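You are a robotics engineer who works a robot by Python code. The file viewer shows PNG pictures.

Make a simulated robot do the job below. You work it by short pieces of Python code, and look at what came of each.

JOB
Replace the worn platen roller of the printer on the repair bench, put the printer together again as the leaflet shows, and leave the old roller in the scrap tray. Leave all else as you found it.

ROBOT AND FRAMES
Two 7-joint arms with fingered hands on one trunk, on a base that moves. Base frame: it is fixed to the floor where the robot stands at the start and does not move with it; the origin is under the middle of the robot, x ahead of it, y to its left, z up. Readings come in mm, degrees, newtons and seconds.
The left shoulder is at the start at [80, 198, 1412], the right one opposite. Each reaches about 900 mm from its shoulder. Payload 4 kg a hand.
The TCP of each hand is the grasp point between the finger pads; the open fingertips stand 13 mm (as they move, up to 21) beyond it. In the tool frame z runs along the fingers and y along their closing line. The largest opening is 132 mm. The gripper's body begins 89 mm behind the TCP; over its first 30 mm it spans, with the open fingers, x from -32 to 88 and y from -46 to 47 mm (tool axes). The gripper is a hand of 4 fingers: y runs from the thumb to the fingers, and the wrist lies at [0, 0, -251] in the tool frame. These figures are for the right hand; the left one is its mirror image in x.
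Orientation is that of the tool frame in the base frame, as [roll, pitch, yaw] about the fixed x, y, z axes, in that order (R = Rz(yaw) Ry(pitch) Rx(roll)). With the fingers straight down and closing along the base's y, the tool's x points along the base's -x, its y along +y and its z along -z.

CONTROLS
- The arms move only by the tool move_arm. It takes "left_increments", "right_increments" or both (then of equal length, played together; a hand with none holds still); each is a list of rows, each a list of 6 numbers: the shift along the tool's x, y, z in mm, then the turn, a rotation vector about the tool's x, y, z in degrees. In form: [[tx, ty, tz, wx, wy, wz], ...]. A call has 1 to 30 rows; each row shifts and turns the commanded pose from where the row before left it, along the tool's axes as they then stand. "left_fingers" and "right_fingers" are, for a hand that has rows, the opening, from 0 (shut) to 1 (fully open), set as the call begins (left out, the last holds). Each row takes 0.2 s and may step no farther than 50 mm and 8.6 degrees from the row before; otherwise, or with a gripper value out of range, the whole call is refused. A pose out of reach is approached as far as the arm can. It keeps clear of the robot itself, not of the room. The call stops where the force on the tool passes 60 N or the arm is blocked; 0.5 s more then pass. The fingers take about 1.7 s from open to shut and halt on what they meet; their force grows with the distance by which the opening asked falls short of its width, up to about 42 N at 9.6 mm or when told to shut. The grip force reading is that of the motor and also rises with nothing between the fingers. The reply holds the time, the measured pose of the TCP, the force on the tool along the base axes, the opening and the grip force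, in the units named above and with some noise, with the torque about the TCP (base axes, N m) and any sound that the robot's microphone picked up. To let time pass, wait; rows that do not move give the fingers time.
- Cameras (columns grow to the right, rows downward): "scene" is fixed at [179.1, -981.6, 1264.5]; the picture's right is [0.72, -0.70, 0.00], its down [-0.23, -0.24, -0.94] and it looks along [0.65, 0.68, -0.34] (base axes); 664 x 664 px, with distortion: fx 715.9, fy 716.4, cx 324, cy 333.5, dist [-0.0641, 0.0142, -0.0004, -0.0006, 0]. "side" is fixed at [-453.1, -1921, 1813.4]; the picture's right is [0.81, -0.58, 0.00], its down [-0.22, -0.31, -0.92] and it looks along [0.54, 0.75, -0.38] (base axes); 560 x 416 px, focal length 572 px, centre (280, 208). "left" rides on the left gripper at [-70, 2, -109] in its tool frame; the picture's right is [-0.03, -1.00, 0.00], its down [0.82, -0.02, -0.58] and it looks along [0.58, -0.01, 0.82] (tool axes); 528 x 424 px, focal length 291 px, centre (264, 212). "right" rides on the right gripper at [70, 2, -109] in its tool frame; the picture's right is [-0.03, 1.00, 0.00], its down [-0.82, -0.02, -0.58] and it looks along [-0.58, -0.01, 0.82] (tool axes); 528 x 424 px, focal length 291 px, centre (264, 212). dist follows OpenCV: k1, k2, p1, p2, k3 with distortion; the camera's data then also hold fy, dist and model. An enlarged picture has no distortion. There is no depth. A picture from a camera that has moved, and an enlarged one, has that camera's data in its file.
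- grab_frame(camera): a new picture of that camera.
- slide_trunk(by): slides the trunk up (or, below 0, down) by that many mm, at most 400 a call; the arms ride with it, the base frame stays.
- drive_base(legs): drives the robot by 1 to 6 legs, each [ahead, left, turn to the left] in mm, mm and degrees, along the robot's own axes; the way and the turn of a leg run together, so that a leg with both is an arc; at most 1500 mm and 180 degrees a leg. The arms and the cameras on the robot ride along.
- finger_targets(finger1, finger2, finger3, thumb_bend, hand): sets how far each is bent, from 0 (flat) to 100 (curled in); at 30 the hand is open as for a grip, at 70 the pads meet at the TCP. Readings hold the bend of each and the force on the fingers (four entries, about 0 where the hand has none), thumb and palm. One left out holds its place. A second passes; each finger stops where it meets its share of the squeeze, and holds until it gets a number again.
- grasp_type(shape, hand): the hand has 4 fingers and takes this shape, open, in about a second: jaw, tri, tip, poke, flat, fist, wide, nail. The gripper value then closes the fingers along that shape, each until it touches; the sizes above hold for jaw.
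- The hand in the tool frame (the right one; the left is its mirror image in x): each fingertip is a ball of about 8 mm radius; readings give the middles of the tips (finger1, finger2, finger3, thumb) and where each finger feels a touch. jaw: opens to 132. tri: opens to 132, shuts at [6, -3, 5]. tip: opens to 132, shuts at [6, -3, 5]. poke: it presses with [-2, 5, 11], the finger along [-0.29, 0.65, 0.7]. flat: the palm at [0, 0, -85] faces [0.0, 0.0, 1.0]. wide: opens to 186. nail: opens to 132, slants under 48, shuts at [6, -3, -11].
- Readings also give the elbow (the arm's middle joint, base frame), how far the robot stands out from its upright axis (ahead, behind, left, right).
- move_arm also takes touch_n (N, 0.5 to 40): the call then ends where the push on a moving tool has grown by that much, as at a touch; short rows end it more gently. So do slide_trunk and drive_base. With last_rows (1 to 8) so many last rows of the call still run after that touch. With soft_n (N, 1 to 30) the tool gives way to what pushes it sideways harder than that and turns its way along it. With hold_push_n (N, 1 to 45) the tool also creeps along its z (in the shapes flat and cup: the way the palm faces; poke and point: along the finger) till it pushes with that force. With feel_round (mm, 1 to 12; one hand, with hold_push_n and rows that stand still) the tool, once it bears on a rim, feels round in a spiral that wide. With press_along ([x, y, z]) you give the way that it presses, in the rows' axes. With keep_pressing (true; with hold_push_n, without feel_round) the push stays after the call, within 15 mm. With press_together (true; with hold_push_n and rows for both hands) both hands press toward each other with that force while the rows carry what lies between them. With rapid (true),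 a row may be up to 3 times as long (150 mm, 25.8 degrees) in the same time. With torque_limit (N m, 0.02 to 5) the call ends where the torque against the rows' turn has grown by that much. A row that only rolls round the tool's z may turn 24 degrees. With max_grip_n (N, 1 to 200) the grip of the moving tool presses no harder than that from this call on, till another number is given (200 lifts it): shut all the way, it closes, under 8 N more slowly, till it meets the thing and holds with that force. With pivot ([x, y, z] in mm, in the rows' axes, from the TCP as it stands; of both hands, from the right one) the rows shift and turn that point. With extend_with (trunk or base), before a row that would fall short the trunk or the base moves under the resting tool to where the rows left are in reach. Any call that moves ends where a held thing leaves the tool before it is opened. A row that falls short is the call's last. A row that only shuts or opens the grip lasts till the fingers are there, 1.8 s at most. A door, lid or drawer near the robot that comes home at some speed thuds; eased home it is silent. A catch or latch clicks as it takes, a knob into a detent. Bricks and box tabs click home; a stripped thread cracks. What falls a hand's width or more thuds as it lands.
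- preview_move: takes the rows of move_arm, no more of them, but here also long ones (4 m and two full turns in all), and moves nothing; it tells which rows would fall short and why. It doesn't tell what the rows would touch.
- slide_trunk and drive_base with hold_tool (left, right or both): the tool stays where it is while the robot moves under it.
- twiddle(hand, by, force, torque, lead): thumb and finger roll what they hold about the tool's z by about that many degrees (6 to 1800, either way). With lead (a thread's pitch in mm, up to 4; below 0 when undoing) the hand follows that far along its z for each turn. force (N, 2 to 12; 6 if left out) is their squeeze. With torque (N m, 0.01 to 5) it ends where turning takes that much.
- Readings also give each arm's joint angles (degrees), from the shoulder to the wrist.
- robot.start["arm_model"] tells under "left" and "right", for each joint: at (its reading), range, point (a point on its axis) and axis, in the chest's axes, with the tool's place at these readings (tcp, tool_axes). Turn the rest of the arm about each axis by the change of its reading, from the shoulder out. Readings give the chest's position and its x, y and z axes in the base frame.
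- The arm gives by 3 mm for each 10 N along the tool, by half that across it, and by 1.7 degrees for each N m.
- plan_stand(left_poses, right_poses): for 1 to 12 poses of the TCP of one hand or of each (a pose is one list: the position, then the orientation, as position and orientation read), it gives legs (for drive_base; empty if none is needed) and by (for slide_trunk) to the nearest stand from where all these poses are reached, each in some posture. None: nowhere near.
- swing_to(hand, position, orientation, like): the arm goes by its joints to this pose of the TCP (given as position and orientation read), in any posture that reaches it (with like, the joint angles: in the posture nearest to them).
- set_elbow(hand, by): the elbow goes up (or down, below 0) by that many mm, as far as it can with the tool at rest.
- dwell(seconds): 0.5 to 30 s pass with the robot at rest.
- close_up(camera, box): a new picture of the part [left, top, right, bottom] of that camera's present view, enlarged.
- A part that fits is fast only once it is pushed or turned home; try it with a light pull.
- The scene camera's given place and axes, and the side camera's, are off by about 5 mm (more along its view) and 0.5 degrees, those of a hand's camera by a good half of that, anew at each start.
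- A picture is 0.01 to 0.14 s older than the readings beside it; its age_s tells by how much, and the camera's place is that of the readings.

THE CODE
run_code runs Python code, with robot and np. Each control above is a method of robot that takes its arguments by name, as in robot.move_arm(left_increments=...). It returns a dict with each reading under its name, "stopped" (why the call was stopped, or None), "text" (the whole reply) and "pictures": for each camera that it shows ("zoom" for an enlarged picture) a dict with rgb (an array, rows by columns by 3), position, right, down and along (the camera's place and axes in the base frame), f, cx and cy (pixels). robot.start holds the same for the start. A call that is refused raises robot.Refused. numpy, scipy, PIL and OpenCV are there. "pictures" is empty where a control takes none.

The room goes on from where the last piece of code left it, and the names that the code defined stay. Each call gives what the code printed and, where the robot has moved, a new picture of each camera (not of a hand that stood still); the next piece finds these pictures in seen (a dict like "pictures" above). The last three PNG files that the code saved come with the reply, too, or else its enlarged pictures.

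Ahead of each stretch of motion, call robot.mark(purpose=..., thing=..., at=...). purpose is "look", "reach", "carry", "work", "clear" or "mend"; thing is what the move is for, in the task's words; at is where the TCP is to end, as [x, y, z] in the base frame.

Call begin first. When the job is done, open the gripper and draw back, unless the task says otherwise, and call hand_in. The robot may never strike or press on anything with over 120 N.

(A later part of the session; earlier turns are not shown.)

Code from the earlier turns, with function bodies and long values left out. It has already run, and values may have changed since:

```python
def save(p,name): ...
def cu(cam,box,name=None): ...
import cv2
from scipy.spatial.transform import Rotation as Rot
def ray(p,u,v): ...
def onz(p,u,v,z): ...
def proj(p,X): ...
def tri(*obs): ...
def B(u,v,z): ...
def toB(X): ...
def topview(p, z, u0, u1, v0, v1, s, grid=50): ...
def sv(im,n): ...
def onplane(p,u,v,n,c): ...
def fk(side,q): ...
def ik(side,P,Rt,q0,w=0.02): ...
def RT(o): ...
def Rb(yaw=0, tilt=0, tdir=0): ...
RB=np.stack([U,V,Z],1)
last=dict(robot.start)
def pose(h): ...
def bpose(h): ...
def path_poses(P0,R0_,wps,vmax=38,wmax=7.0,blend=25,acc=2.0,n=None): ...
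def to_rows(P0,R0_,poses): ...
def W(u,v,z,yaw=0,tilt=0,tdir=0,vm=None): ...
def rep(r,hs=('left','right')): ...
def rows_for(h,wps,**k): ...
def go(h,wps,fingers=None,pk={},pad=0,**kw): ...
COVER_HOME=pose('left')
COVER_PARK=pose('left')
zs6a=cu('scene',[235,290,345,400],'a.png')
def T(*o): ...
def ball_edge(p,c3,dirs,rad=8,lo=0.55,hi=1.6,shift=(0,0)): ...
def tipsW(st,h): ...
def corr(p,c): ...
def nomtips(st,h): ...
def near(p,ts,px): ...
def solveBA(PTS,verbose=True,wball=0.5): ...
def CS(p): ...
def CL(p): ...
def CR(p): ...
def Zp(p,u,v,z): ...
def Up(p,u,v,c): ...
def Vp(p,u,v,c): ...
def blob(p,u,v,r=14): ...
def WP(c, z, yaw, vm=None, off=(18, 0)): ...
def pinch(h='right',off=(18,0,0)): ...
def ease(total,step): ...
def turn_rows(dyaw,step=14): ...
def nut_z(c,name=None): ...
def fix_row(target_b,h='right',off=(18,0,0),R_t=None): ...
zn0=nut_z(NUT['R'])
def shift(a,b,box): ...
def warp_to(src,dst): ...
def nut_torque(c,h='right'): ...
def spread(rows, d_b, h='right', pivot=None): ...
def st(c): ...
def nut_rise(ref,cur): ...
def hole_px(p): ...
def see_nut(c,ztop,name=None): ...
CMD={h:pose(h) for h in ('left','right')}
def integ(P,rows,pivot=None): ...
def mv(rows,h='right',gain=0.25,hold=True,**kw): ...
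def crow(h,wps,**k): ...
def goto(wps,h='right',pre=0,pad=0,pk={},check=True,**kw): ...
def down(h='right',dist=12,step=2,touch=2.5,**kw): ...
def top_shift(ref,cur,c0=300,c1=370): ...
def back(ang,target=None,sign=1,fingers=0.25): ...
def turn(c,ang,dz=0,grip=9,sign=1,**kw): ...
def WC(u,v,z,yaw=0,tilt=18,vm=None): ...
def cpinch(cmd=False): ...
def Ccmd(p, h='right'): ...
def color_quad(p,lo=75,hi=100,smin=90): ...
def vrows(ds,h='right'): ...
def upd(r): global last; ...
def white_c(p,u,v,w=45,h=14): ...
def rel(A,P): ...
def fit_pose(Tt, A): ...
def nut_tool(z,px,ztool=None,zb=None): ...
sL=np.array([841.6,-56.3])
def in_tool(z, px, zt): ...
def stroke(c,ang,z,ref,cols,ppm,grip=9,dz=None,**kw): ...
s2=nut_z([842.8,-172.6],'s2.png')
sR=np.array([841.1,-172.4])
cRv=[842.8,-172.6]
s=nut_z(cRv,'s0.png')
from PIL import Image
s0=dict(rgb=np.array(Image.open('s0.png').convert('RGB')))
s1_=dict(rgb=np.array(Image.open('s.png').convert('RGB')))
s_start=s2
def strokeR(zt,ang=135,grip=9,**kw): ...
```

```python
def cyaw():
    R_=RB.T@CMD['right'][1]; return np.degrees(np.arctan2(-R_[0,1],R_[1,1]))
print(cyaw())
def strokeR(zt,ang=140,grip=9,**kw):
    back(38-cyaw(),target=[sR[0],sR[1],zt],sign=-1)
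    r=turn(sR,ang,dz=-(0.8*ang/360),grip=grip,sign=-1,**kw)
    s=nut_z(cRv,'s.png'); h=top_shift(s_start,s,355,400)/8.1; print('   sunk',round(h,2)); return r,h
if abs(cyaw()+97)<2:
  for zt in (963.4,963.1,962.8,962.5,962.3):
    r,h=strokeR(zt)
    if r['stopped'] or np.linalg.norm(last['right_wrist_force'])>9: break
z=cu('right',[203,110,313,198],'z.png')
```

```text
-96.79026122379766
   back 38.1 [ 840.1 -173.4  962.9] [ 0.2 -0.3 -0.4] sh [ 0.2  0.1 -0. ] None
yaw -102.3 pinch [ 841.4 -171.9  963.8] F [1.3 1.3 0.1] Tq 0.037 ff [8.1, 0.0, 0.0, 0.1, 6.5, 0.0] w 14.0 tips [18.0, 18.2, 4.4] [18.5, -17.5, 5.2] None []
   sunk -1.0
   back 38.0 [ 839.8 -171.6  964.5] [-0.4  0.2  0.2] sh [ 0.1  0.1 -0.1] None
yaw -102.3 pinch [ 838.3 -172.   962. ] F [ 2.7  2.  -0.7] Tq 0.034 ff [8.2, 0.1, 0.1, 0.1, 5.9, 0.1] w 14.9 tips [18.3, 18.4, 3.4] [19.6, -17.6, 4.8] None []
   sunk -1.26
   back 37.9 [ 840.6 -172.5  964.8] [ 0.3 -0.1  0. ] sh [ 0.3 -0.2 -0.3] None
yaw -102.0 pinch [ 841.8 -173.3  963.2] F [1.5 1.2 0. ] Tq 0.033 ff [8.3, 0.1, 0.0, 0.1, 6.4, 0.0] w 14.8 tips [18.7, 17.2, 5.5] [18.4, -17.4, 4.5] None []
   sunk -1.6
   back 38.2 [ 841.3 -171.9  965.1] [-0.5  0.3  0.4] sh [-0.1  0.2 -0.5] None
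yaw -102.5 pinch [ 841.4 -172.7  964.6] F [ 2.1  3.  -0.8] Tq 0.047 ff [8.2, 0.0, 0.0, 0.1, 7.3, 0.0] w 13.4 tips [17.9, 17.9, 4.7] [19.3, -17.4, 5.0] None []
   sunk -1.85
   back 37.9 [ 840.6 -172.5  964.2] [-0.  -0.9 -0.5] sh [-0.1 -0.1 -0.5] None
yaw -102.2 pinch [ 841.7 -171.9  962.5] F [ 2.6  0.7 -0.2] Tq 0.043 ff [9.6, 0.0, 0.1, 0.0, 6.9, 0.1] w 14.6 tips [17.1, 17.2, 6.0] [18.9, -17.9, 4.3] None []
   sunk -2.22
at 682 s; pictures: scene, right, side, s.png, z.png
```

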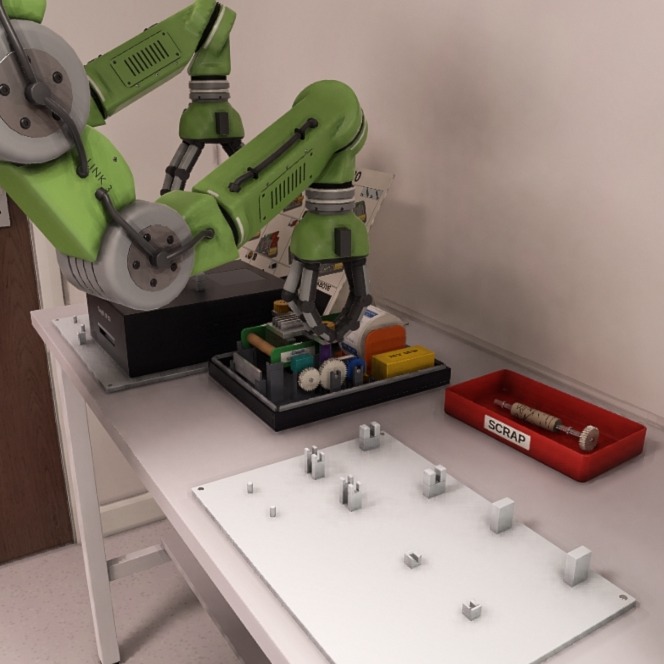

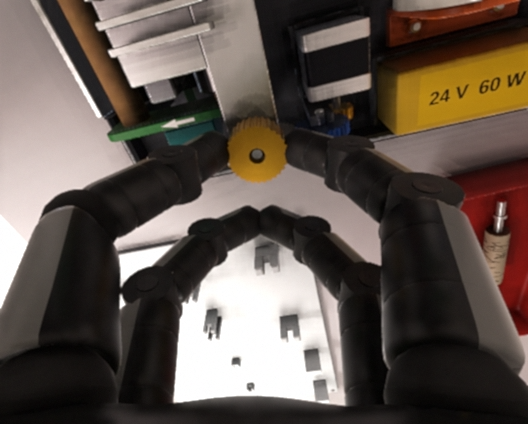

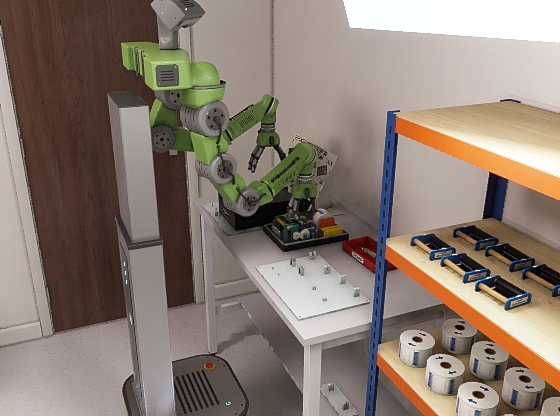

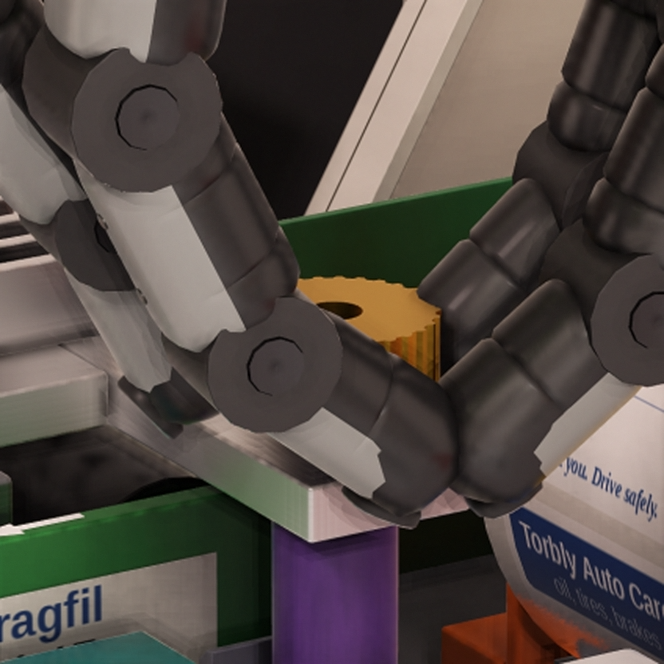

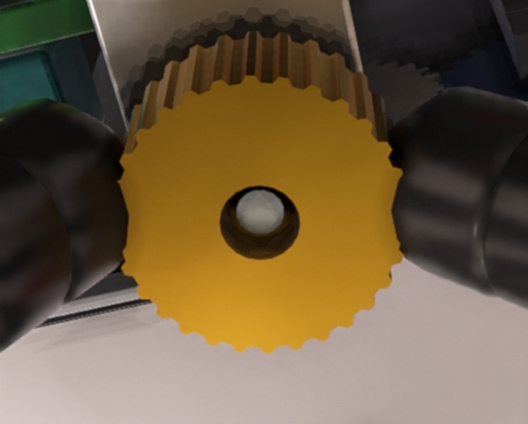

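```python
for zt in (962.1,961.9,961.8,961.8):
    r,h=strokeR(zt)
    if r['stopped'] or np.linalg.norm(last['right_wrist_force'])>9 or nut_torque(sR)>0.13: break
z=cu('right',[203,110,313,198],'z.png')
```

```text
back 38.1 [ 840.8 -172.4  963.9] [ 0.5 -0.2  0. ] sh [ 0.1  0.  -0.3] None
yaw -102.4 pinch [ 841.1 -171.5  962.3] F [2.5 3.3 0. ] Tq 0.04 ff [8.3, 0.1, 0.1, 0.1, 6.8, 0.1] w 12.8 tips [18.1, 16.7, 4.8] [19.1, -18.3, 5.2] None []
   sunk -2.55
   back 37.9 [ 839.3 -171.7  964.2] [-0.5 -0.4  0.4] sh [ 0.   0.  -0.3] None
yaw -102.0 pinch [ 840.4 -172.1  963.1] F [1.6 0.6 0.2] Tq 0.035 ff [5.3, 0.0, 0.0, 0.0, 4.0, 0.0] w 12.1 tips [17.7, 18.2, 5.3] [18.4, -17.5, 5.0] None []
   sunk -2.86
   back 37.8 [ 840.1 -171.8  962.7] [-0.6 -0.3 -0.2] sh [ 0.5 -0.2 -0.6] None
yaw -102.4 pinch [ 841.1 -172.5  962.2] F [1.9 1.7 0.1] Tq 0.036 ff [8.5, 0.0, 0.0, 0.0, 8.3, 0.0] w 13.9 tips [17.7, 17.4, 4.8] [17.7, -18.1, 4.9] None []
   sunk -3.17
   back 38.0 [ 841.  -173.   961.3] [ 0.5 -0.4  0.8] sh [ 0.2 -0.1  0.1] None
yaw -102.5 pinch [ 841.4 -173.5  962.2] F [-0.1  2.6  1.1] Tq 0.019 ff [7.3, 0.1, 0.0, 0.1, 7.4, 0.0] w 13.7 tips [17.3, 16.6, 4.6] [17.6, -18.8, 5.6] None []
   sunk -3.51
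at 718 s; pictures: scene, side, s.png, z.png
```

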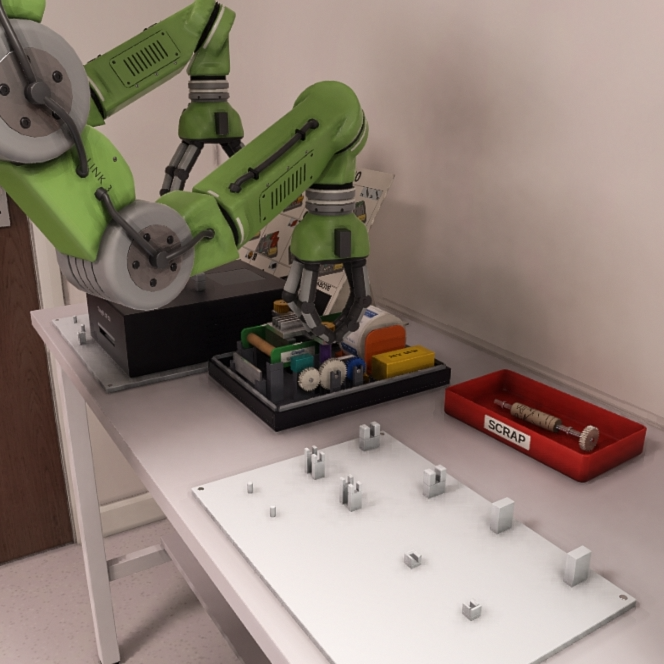

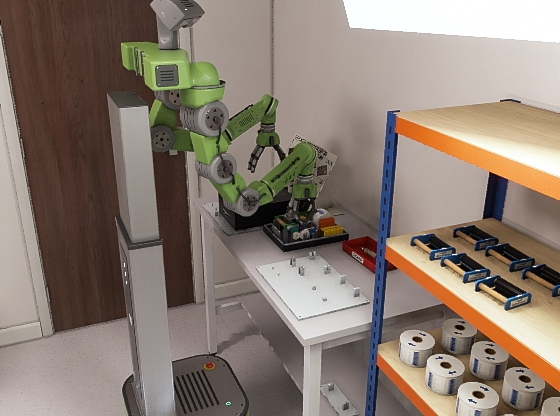

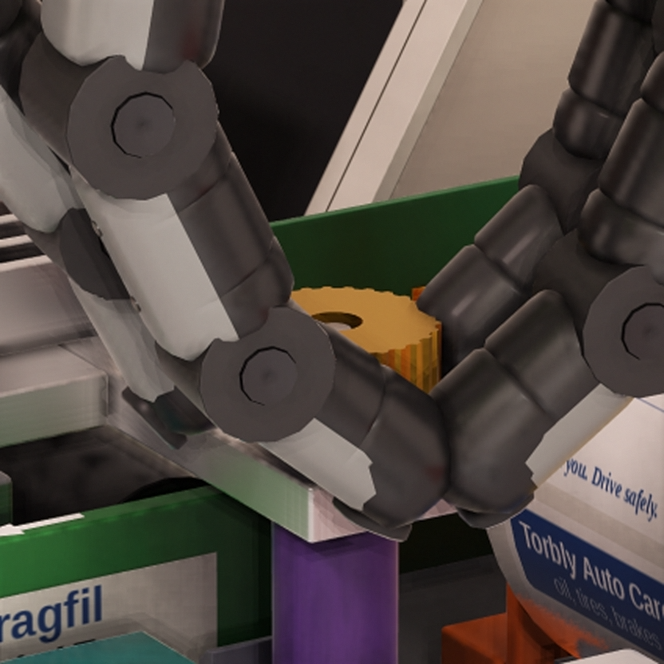

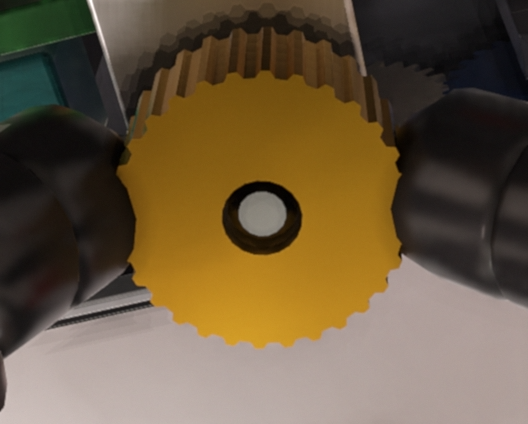

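```python
back(38-cyaw(),target=[sR[0],sR[1],961.9],sign=-1)
z=cu('right',[203,110,313,198],'z.png'); e=hole_px(z); print(e)
if e: print(in_tool(z,e[0],toB(CMD['right'][0])[2]+0.3-960.5))
```

```text
back 38.4 [ 840.1 -171.7  963.8] [ 0.3  0.5 -0.5] sh [-0.   0.2  0.6] None
((257.9391784667969, 211.29795837402344), (74.09707641601562, 79.93240356445312), 95.58927917480469)
[18.6 -0.5  2.1]
at 721 s; pictures: scene, right, side, z.png
```

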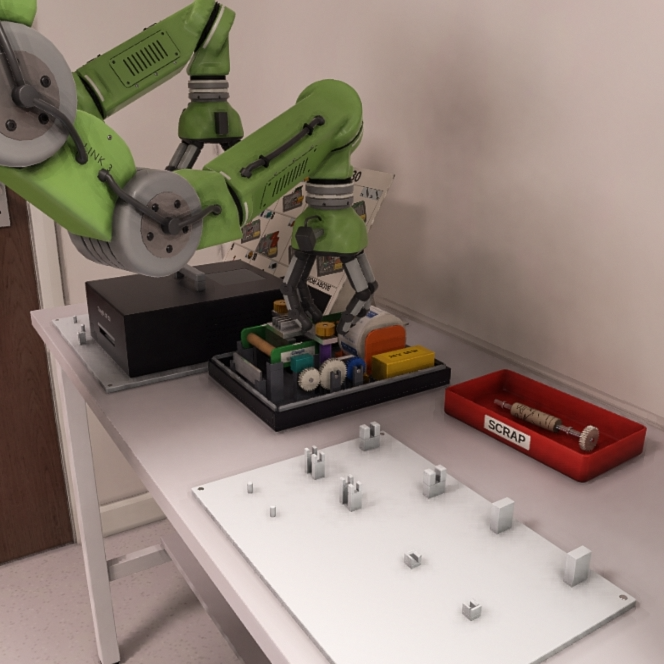

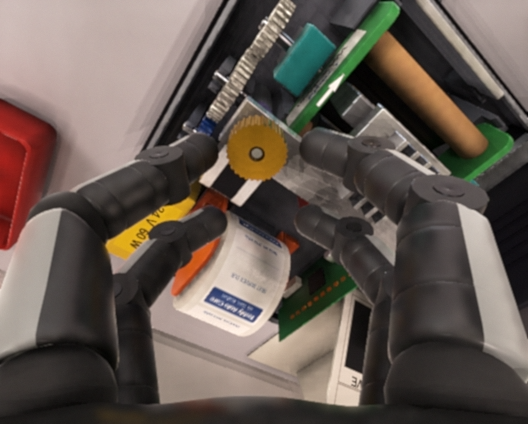

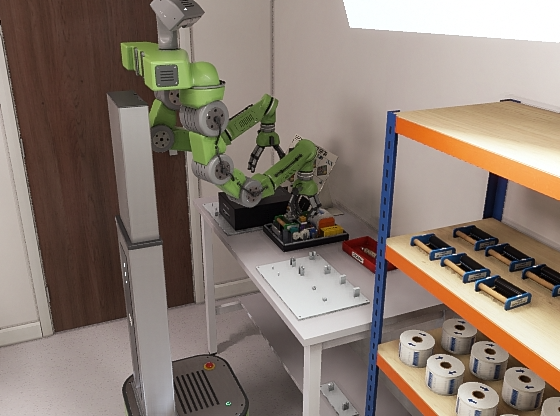

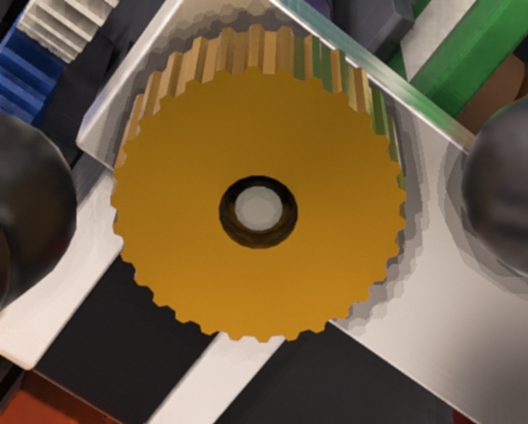

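```python
r=mv([[0.4,-0.6,0,0,0,0]]+[[0]*6]*6,right_fingers=0.0,max_grip_n=22); st(sR)
rows=[[0,0,0.011,0,0,5.0]]*28
r=mv(rows,pivot=[18.2,0.1,0],torque_limit=0.26,hold=False); st(sR); print(r['stopped'])
s=nut_z(cRv,'s.png'); print(top_shift(s_start,s,355,400)/8.1); z=cu('right',[203,110,313,198],'z.png')
```

```text
yaw 38.2 pinch [ 840.6 -172.2  963.9] F [0.1 0.3 0.1] Tq -0.017 ff [19.7, 0.1, 0.0, 0.0, 19.7, 0.1] w 13.5 tips [18.4, 16.8, 4.9] [19.3, -16.5, 3.4] None []
yaw -101.9 pinch [ 840.6 -171.8  963.2] F [0.4 2.5 1. ] Tq 0.146 ff [21.4, 0.1, 0.1, 0.1, 20.5, 0.0] w 14.0 tips [18.4, 16.8, 4.9] [19.3, -16.5, 3.4] None []
None
-3.780246913580247
at 730 s; pictures: scene, right, side, s.png, z.png
```

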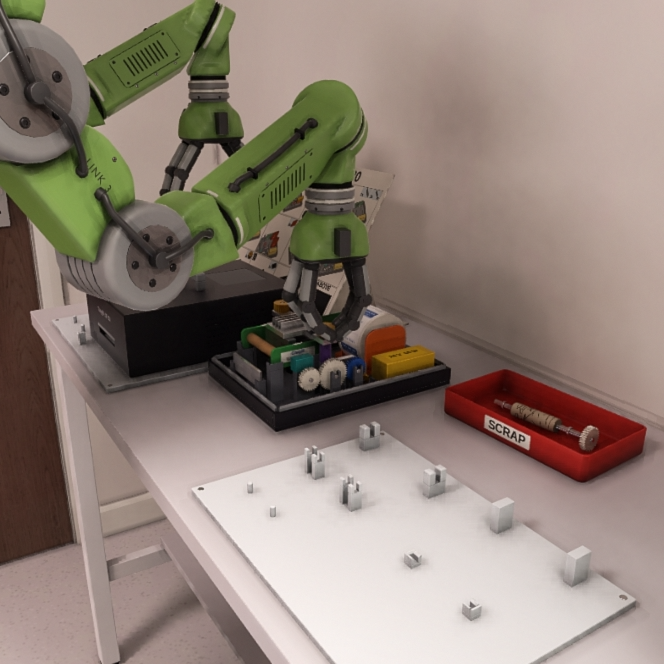

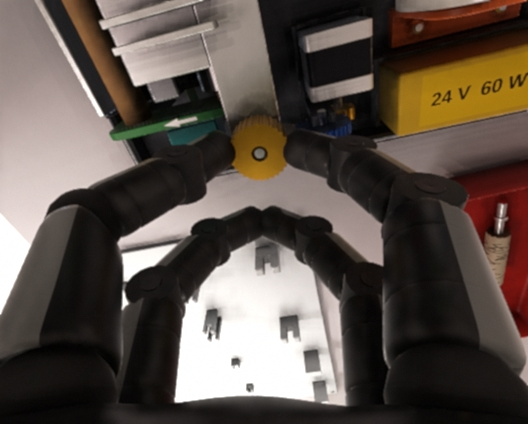

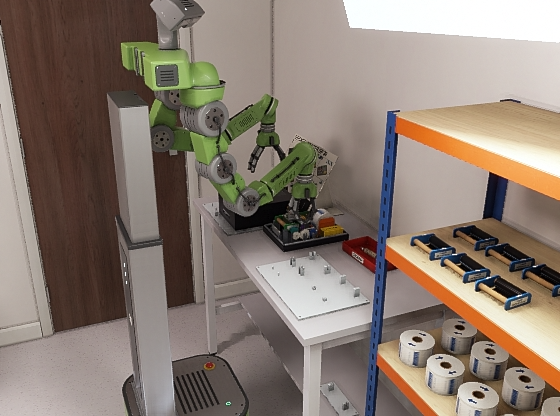

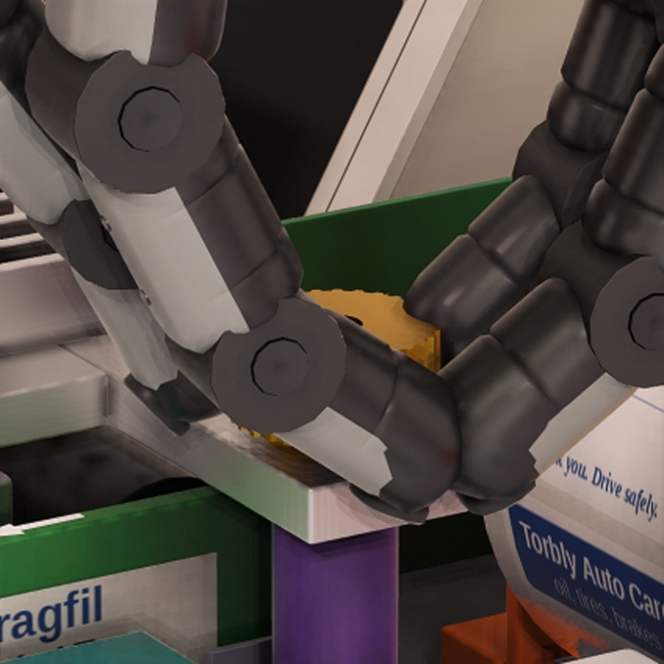

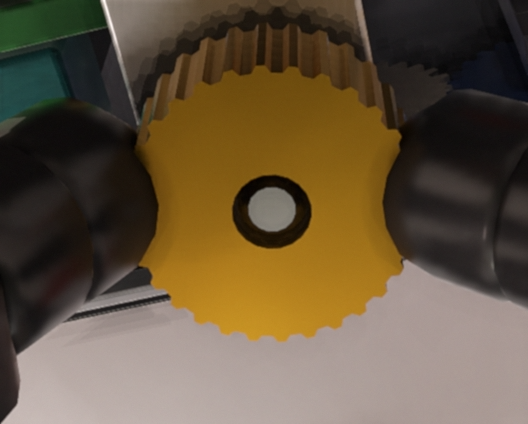

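```python
back(65,target=[sR[0],sR[1],962.0],sign=-1)
z=cu('right',[203,110,313,198]); e=hole_px(z); t=in_tool(z,e[0],2.2) if e else np.array([18,0,0.]); print(t)
d=np.clip([t[0]-18.2,t[1]-0.1],-1.2,1.2)
r=mv([[float(d[0]),float(d[1]),0,0,0,0]]+[[0]*6]*6,right_fingers=0.0,max_grip_n=22); st(sR)
rows=[[0,0,0.009,0,0,4.0]]*16
r=mv(rows,pivot=[18.2,0.1,0],torque_limit=0.27,hold=False); st(sR); print(r['stopped'])
s=nut_z(cRv,'s.png'); print(top_shift(s_start,s,355,400)/8.1); z=cu('right',[203,110,313,198],'z.png')
```

```text
back -36.9 [ 840.1 -171.7  963.5] [0.2 0.1 0. ] sh [ 0.6  0.6 -0.4] None
[17.9  0.8  2.2]
yaw -37.2 pinch [ 840.4 -172.9  963.2] F [-0.4 -0.1  0. ] Tq 0.004 ff [20.1, 0.0, 0.0, 0.1, 20.1, 0.0] w 13.1 tips [17.6, 16.7, 5.7] [19.3, -16.4, 3.9] None []
yaw -100.6 pinch [ 841.  -170.2  962.5] F [0.2 3.5 0.3] Tq 0.112 ff [21.4, 0.1, 0.0, 0.0, 21.2, 0.0] w 13.0 tips [18.5, 15.9, 5.4] [18.2, -17.7, 4.0] None []
None
-3.8493827160493828
at 740 s; pictures: scene, side, s.png, z.png
```

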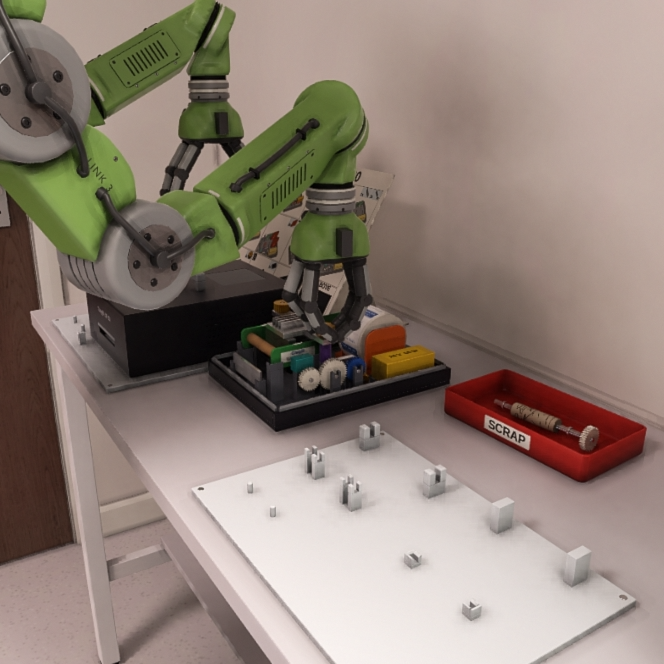

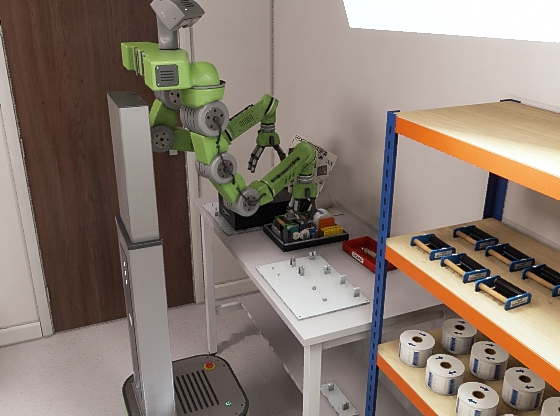

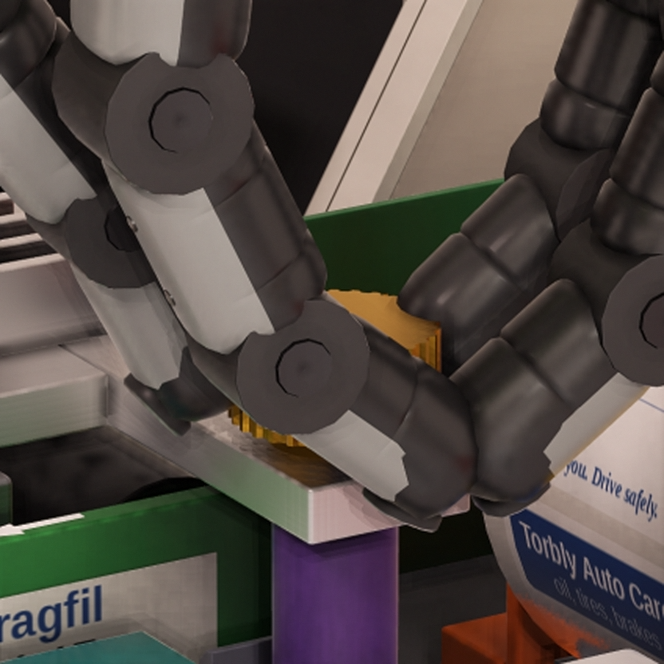

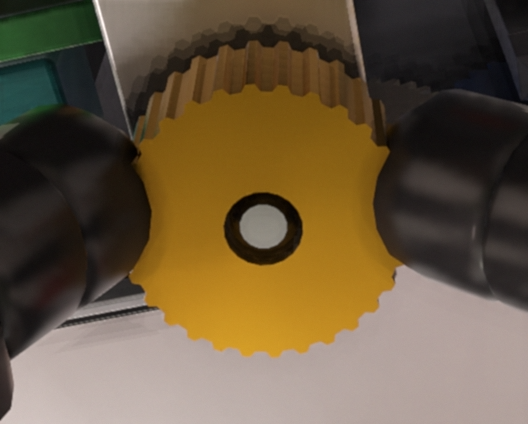

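```python
print(r['text'])
import os,glob
fs=sorted(glob.glob('*zoom*.png'),key=os.path.getmtime); print(os.getcwd(),len(fs),fs[-12:])
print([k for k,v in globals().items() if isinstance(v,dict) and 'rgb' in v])
```

```text
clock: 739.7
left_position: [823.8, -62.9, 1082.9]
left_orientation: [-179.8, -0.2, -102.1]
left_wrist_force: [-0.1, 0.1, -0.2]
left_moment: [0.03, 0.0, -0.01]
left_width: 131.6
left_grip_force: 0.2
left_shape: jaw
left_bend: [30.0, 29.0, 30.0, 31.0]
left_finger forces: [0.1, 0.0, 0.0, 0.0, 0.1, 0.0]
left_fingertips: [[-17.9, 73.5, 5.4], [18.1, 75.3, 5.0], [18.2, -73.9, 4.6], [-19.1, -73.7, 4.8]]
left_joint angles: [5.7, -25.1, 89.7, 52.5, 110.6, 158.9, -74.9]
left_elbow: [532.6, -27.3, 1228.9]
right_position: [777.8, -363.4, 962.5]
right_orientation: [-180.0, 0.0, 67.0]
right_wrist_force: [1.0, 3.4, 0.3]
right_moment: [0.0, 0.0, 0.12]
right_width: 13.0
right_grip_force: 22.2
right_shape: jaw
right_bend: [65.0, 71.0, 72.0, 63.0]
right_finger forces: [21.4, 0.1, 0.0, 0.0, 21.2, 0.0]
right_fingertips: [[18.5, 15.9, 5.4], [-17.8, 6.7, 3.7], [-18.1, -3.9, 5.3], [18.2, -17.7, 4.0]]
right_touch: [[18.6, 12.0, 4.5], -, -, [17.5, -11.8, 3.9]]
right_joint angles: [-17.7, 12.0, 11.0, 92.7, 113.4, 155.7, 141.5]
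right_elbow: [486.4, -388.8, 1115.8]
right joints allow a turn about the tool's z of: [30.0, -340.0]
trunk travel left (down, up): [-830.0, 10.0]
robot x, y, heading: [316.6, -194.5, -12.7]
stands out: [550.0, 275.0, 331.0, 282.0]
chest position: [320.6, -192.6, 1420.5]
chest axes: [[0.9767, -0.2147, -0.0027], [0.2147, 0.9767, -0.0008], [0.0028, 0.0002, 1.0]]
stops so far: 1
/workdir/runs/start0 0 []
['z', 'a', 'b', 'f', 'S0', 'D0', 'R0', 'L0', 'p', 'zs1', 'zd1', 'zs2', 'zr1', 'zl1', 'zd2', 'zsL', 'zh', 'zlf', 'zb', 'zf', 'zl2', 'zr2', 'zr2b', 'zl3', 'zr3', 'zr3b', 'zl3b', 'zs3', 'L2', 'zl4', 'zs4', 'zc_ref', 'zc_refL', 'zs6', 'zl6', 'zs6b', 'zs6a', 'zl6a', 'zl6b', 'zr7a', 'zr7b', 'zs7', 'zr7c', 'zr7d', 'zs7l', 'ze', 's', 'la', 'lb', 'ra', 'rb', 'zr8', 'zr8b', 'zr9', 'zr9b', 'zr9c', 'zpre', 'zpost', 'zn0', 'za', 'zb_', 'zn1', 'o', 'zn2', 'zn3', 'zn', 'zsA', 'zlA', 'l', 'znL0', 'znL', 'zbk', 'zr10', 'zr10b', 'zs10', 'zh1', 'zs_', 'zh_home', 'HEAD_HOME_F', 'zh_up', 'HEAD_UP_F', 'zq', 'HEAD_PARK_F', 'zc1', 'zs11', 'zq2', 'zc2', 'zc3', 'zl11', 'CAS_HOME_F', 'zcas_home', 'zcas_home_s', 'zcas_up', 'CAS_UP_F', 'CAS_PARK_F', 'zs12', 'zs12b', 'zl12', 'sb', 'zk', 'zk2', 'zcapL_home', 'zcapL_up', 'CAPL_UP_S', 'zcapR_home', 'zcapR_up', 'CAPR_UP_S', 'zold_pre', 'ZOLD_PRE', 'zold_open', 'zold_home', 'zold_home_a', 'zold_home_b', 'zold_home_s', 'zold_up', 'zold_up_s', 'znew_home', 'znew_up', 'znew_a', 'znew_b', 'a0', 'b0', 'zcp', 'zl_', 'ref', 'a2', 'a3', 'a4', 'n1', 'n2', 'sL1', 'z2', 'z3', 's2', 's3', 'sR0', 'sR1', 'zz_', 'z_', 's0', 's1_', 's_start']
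at 740 s; pictures: none, as the robot has not moved
```

```python
def phase(z):
    hsv=cv2.cvtColor(z['rgb'],cv2.COLOR_RGB2HSV).astype(np.float32)
    e=hole_px(z); cx,cy=e[0]
    y=((hsv[...,0]>10)&(hsv[...,0]<30)&(hsv[...,1]>170)&(hsv[...,2]>90)).astype(np.float32)
    ths=np.radians(np.arange(-45,45.1,0.5)); rr=np.arange(110,150,0.25); prof=[]
    for t in ths:   # lower (near) rim of the top face
        xs=(cx+rr*np.sin(t)*1.08).astype(np.float32); ys=(cy+rr*np.cos(t)).astype(np.float32)
        prof.append(cv2.remap(y,xs[None],ys[None],cv2.INTER_LINEAR).sum()*0.25)
    prof=np.array(prof); prof-=np.polyval(np.polyfit(ths,prof,3),ths)
    best=max(((abs(np.sum(prof*np.exp(-1j*n*ths))),n) for n in np.arange(24,42,0.5)))
    c=np.sum(prof*np.exp(-1j*32*ths)); return round(float(np.degrees(-np.angle(c))/32),2),best[1],np.round(e[0],1)
print(phase(z), nut_torque(sR))
for i in range(2):
    r=mv([[0,0,0,0,0,2.5]]*2,pivot=[18.2,0.1,0]); st(sR)
    z=cu('right',[203,110,313,198],'z%d.png'%i); print(phase(z))
```

```text
(4.54, np.float64(30.0), array([262.8, 228. ])) 0.112
yaw -105.5 pinch [ 841.6 -171.4  963.5] F [1.4 2.7 0. ] Tq 0.181 ff [21.9, 0.0, 0.1, 0.0, 21.4, 0.0] w 13.0 tips [18.5, 15.9, 5.4] [18.2, -17.7, 4.0] None []
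(-2.03, np.float64(30.0), array([264.2, 228.3]))
yaw -110.7 pinch [ 842.  -170.3  962.9] F [ 3.2  7.  -0.8] Tq 0.058 ff [20.4, 0.0, 0.0, 0.0, 18.0, 0.1] w 12.7 tips [18.5, 15.9, 5.4] [19.2, -16.4, 4.2] None []
(3.07, np.float64(30.0), array([264.1, 241.9]))
at 742 s; pictures: scene, right, side, z0.png, z1.png
```

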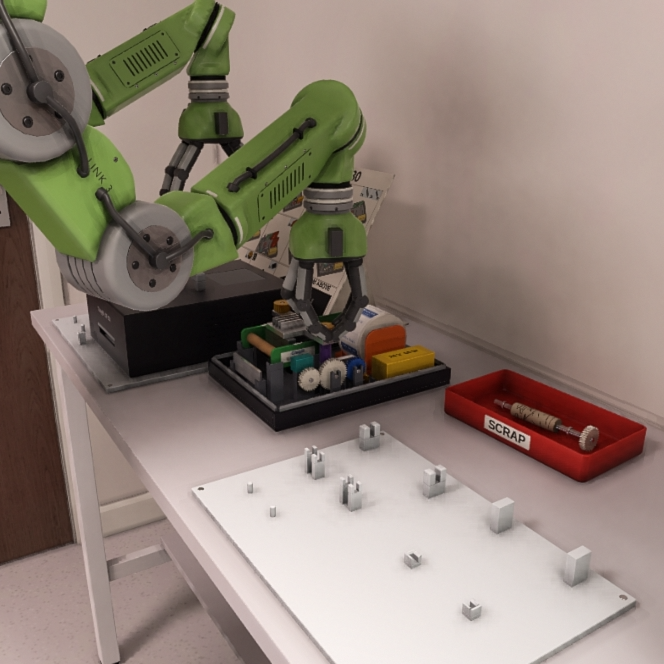

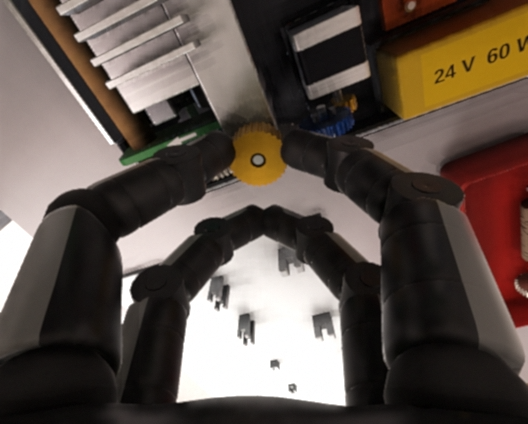

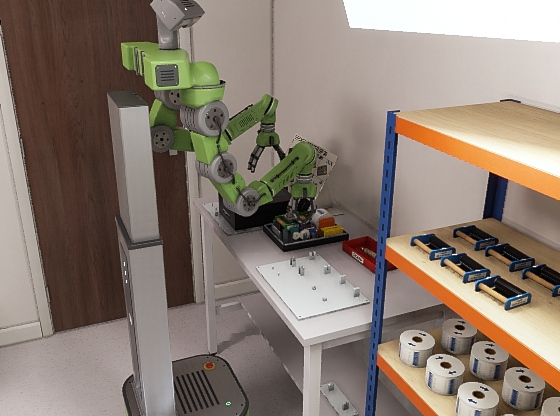

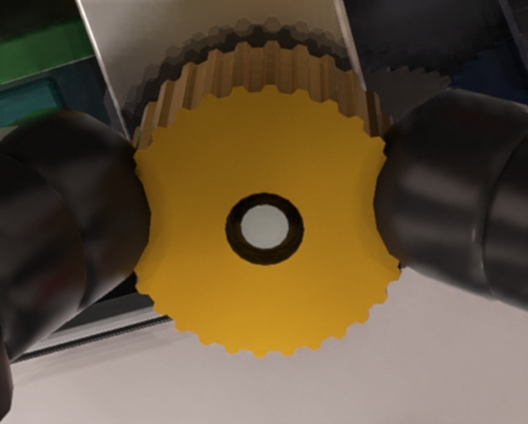

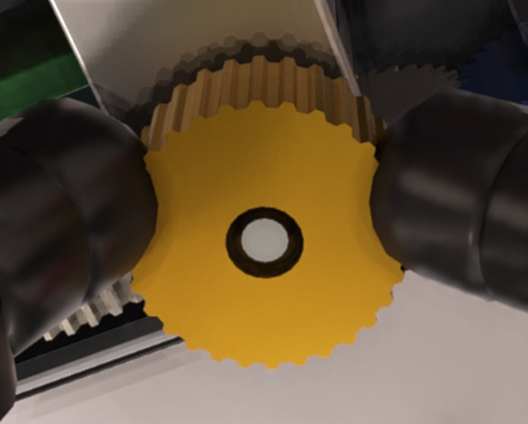

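```python
back(-60-cyaw(),target=[sR[0],sR[1],961.2],sign=-1)
z=cu('right',[203,110,313,198],'z0.png'); e=hole_px(z); t=in_tool(z,e[0],1.2) if e else np.array([18,0,0.]); print(t, e, toB(CMD['right'][0]))
sA=nut_z(cRv,'sA.png')
```

```text
back -60.2 [ 841.5 -173.2  962.3] [-0.7  0.   0.5] sh [ 0.2 -0.4 -1.2] None
[19.1  0.3  1.2] ((265.16436767578125, 207.65138244628906), (75.12040710449219, 80.39339447021484), 94.83208465576172) [ 850.2 -188.2  961.5]
at 745 s; pictures: scene, right, side, z0.png, sA.png
```

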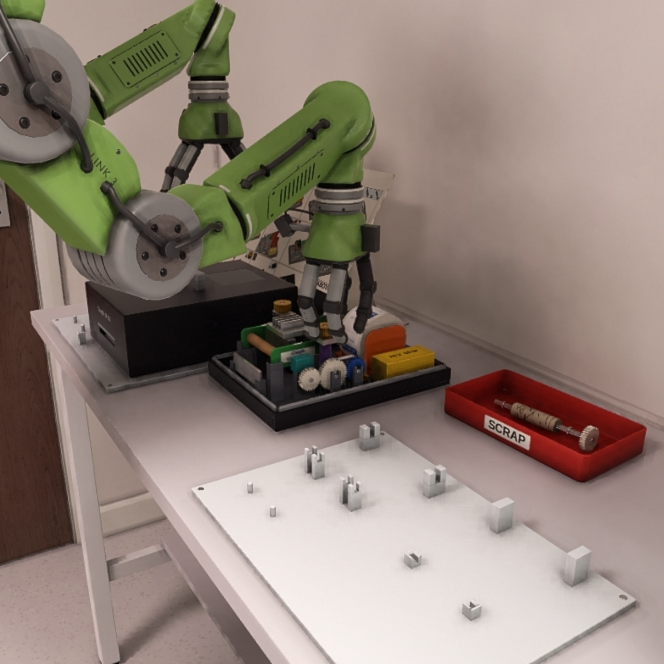

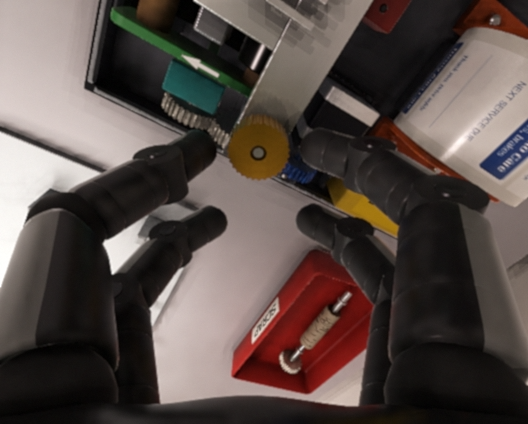

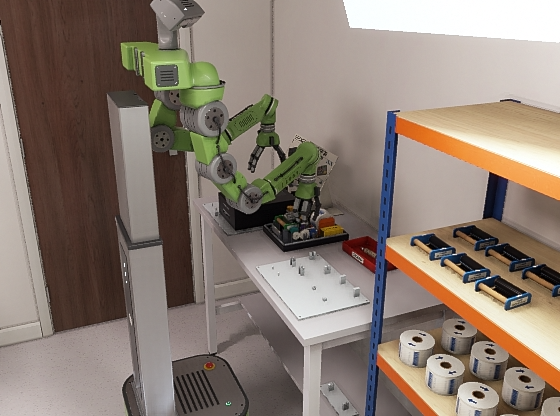

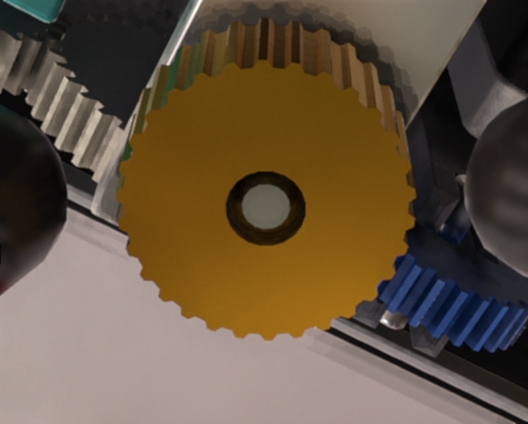

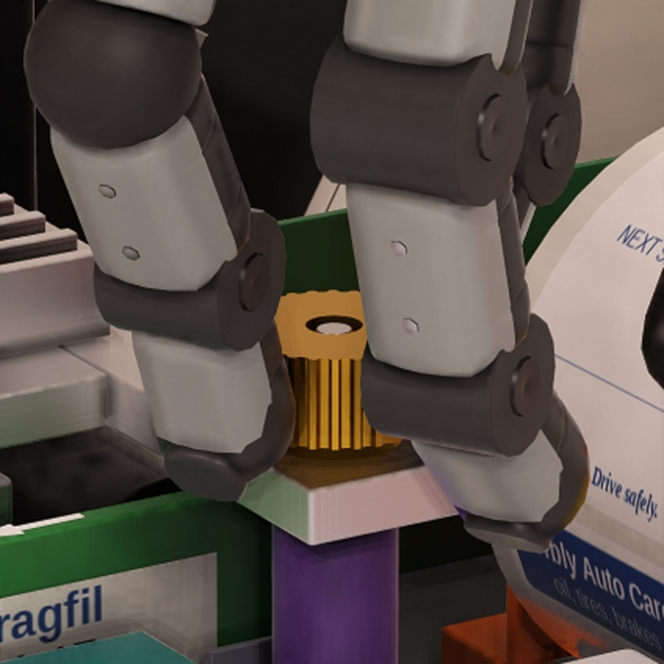

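```python
def edges(p,cx,y0=280,y1=345):
    g=p['rgb'].astype(float)[y0:y1,cx-5:cx+6].mean(1)
    b=g[:,2]; rr=g[:,0]
    # nut top (bright red channel) -> dark hole ; dark hole -> stud (blue channel)
    i0=np.argmin(rr[25:])+25
    def cross(sig,lv,i,step):
        while (sig[i]-lv)*(sig[i+step]-lv)>0: i+=step
        return i+step*(lv-sig[i])/(sig[i+step]-sig[i])
    top=cross(rr,(rr[i0]+np.median(rr[i0-18:i0-8]))/2,i0,-1)
    stud=cross(b,(b[i0]+b[i0:i0+14].max())/2,i0,1)
    return round(top+y0,2),round(stud+y0,2),round(stud-top,2)
print('R orig',edges(zn0,344),'R now',edges(sA,334))
sLn=nut_z(sL,'sLn.png'); print('L now',edges(sLn,337,272,340))
def crop(p,cx,cy): return cv2.resize(p['rgb'][cy-30:cy+30,cx-45:cx+45],None,fx=6,fy=6,interpolation=cv2.INTER_CUBIC)
Image.fromarray(np.vstack([crop(zn0,344,323),crop(sA,334,326),crop(sLn,337,317)])).save('cmp.png')
```

```text
R orig (np.float64(312.85), np.float64(320.11), np.float64(7.26)) R now (np.float64(315.23), np.float64(322.22), np.float64(6.99))
L now (np.float64(307.24), np.float64(313.19), np.float64(5.95))
at 745 s; pictures: sLn.png, cmp.png
```

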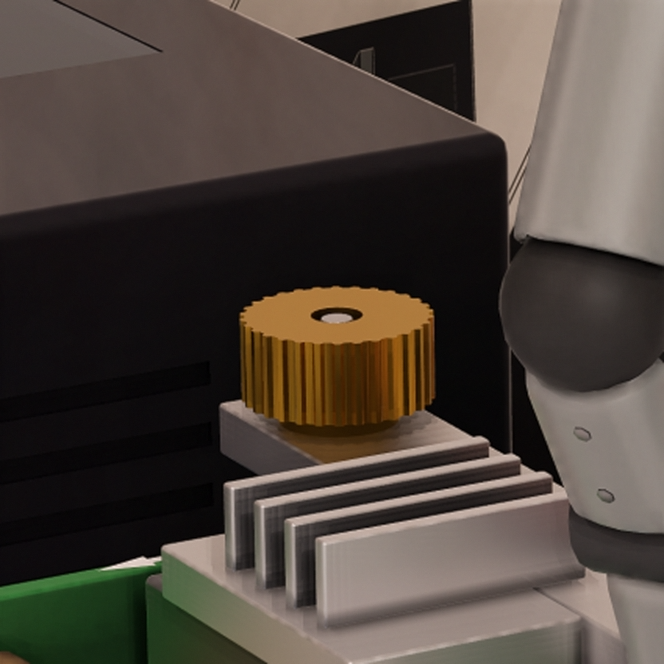

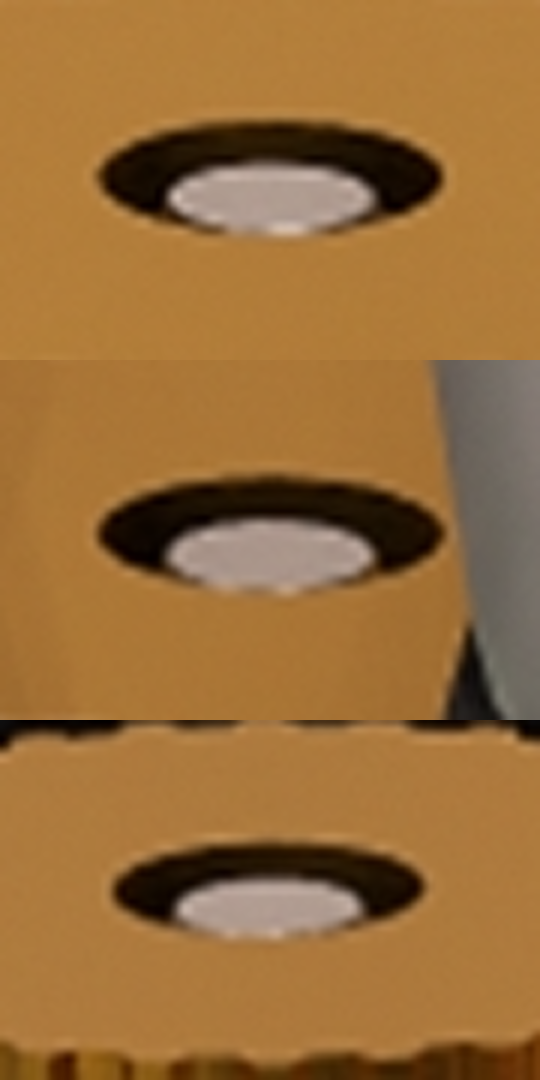

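```python
CMD['left']=pose('left'); print(bpose('left'), COVER_PARK, COVER_HOME)
pR=toB(CMD['right'][0])
wr=[W(pR[0],pR[1],1010,-60,vm=150),W(840,-260,1045,-45),W(800,-420,1060,0)]
wl=[W(785,128,1045,90.3),W(773.8,130,1015,90.3,vm=120)]
rr=crow('right',wr); rl=crow('left',wl); print(len(rr),len(rl))
n=max(len(rr),len(rl)+3); rl=[[0]*6]*(n-len(rl))+rl; rr=rr+[[0]*6]*(n-len(rr))
print(robot.preview_move(left_increments=rl,right_increments=rr)['text'])
```

```text
(array([ 817.8,  114.7, 1083.2]), 90.3, [0.004, -0.003, -1.0]) (array([783.7, -39.2, 974.7]), array([[-0.2, -1. , -0. ],
       [-1. ,  0.2,  0. ],
       [-0. ,  0. , -1. ]])) (array([ 836.5, -301.1,  993.9]), array([[-0.2, -1. ,  0. ],
       [-1. ,  0.2,  0. ],
       [-0. , -0. , -1. ]]))
11 4
every row is in reach
left fingertips at the last pose, as now bent (base frame): [[715.0, -6.0, 1009.0], [706.0, -41.0, 1009.0], [852.0, -72.0, 1009.0], [860.0, -36.0, 1009.0]]
right fingertips at the last pose, as now bent (base frame): [[678.0, -554.0, 1055.0], [713.0, -563.0, 1055.0], [702.0, -610.0, 1055.0], [666.0, -603.0, 1055.0]]
at 745 s; pictures: scene, side
```

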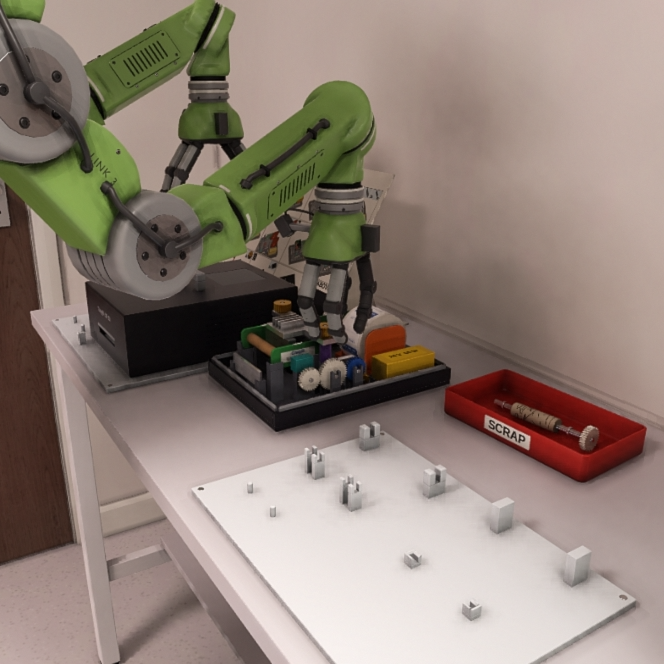

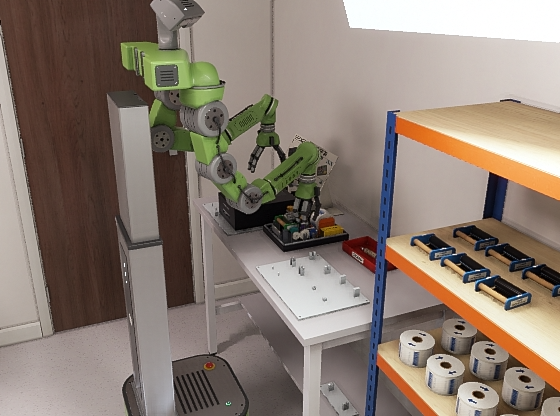

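```python
robot.mark(purpose='reach',thing='printer cover',at=COVER_PARK[0].tolist())
def both(rl,rr,**kw):
    r=upd(robot.move_arm(left_increments=rl,right_increments=rr,**kw))
    for h,rows in (('left',rl),('right',rr)):
        pm,Rm=pose(h)
        if r['stopped']: CMD[h]=(pm,Rm)
        else:
            p,R_=integ(CMD[h],rows,None); CMD[h]=(p+0.25*(pm-p),R_@Rot.from_rotvec(0.3*Rot.from_matrix(R_.T@Rm).as_rotvec()).as_matrix())
    rep(r); return r
r=both(rl,rr,left_fingers=0.32)
ins=cu('scene',[235,280,385,430],'ins.png'); save(zs6a,'ref.png'); fl=robot.grab_frame(camera='left')['pictures']['left']
```

```text
left [772.69, 130.57, 1014.3] yaw 90.4 z [0.0, 0.0, -1.0] F(b) [ 0.5 -1.2 -0.7] M [-0.01, -0.0, -0.01] w 41.7 gf 0.0 ff [0.0, 0.0, 0.0, 0.1, 0.0, 0.0] q [9.0, -32.4, 74.1, 71.2, 119.7, 148.1, -68.9]
right [797.96, -423.53, 1061.0] yaw -0.3 z [0.002, 0.003, -1.0] F(b) [0.7 0.8 0.6] M [-0.0, 0.02, 0.0] w 33.8 gf 0.0 ff [0.1, 0.0, 0.0, 0.0, 0.1, 0.0] q [16.1, -26.8, 85.9, 55.4, 116.8, 152.1, 10.8]
t 747.9 stopped: None | left joints allow a turn about the tool's z of: [30.0, -250.0] / right joints allow a turn about the tool's z of: [170.0, -180.0] / stops so far: 1 | chest [318.5, -194.3, 1424.4]
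at 748 s; pictures: scene, right, left, side, ins.png, ref.png
```

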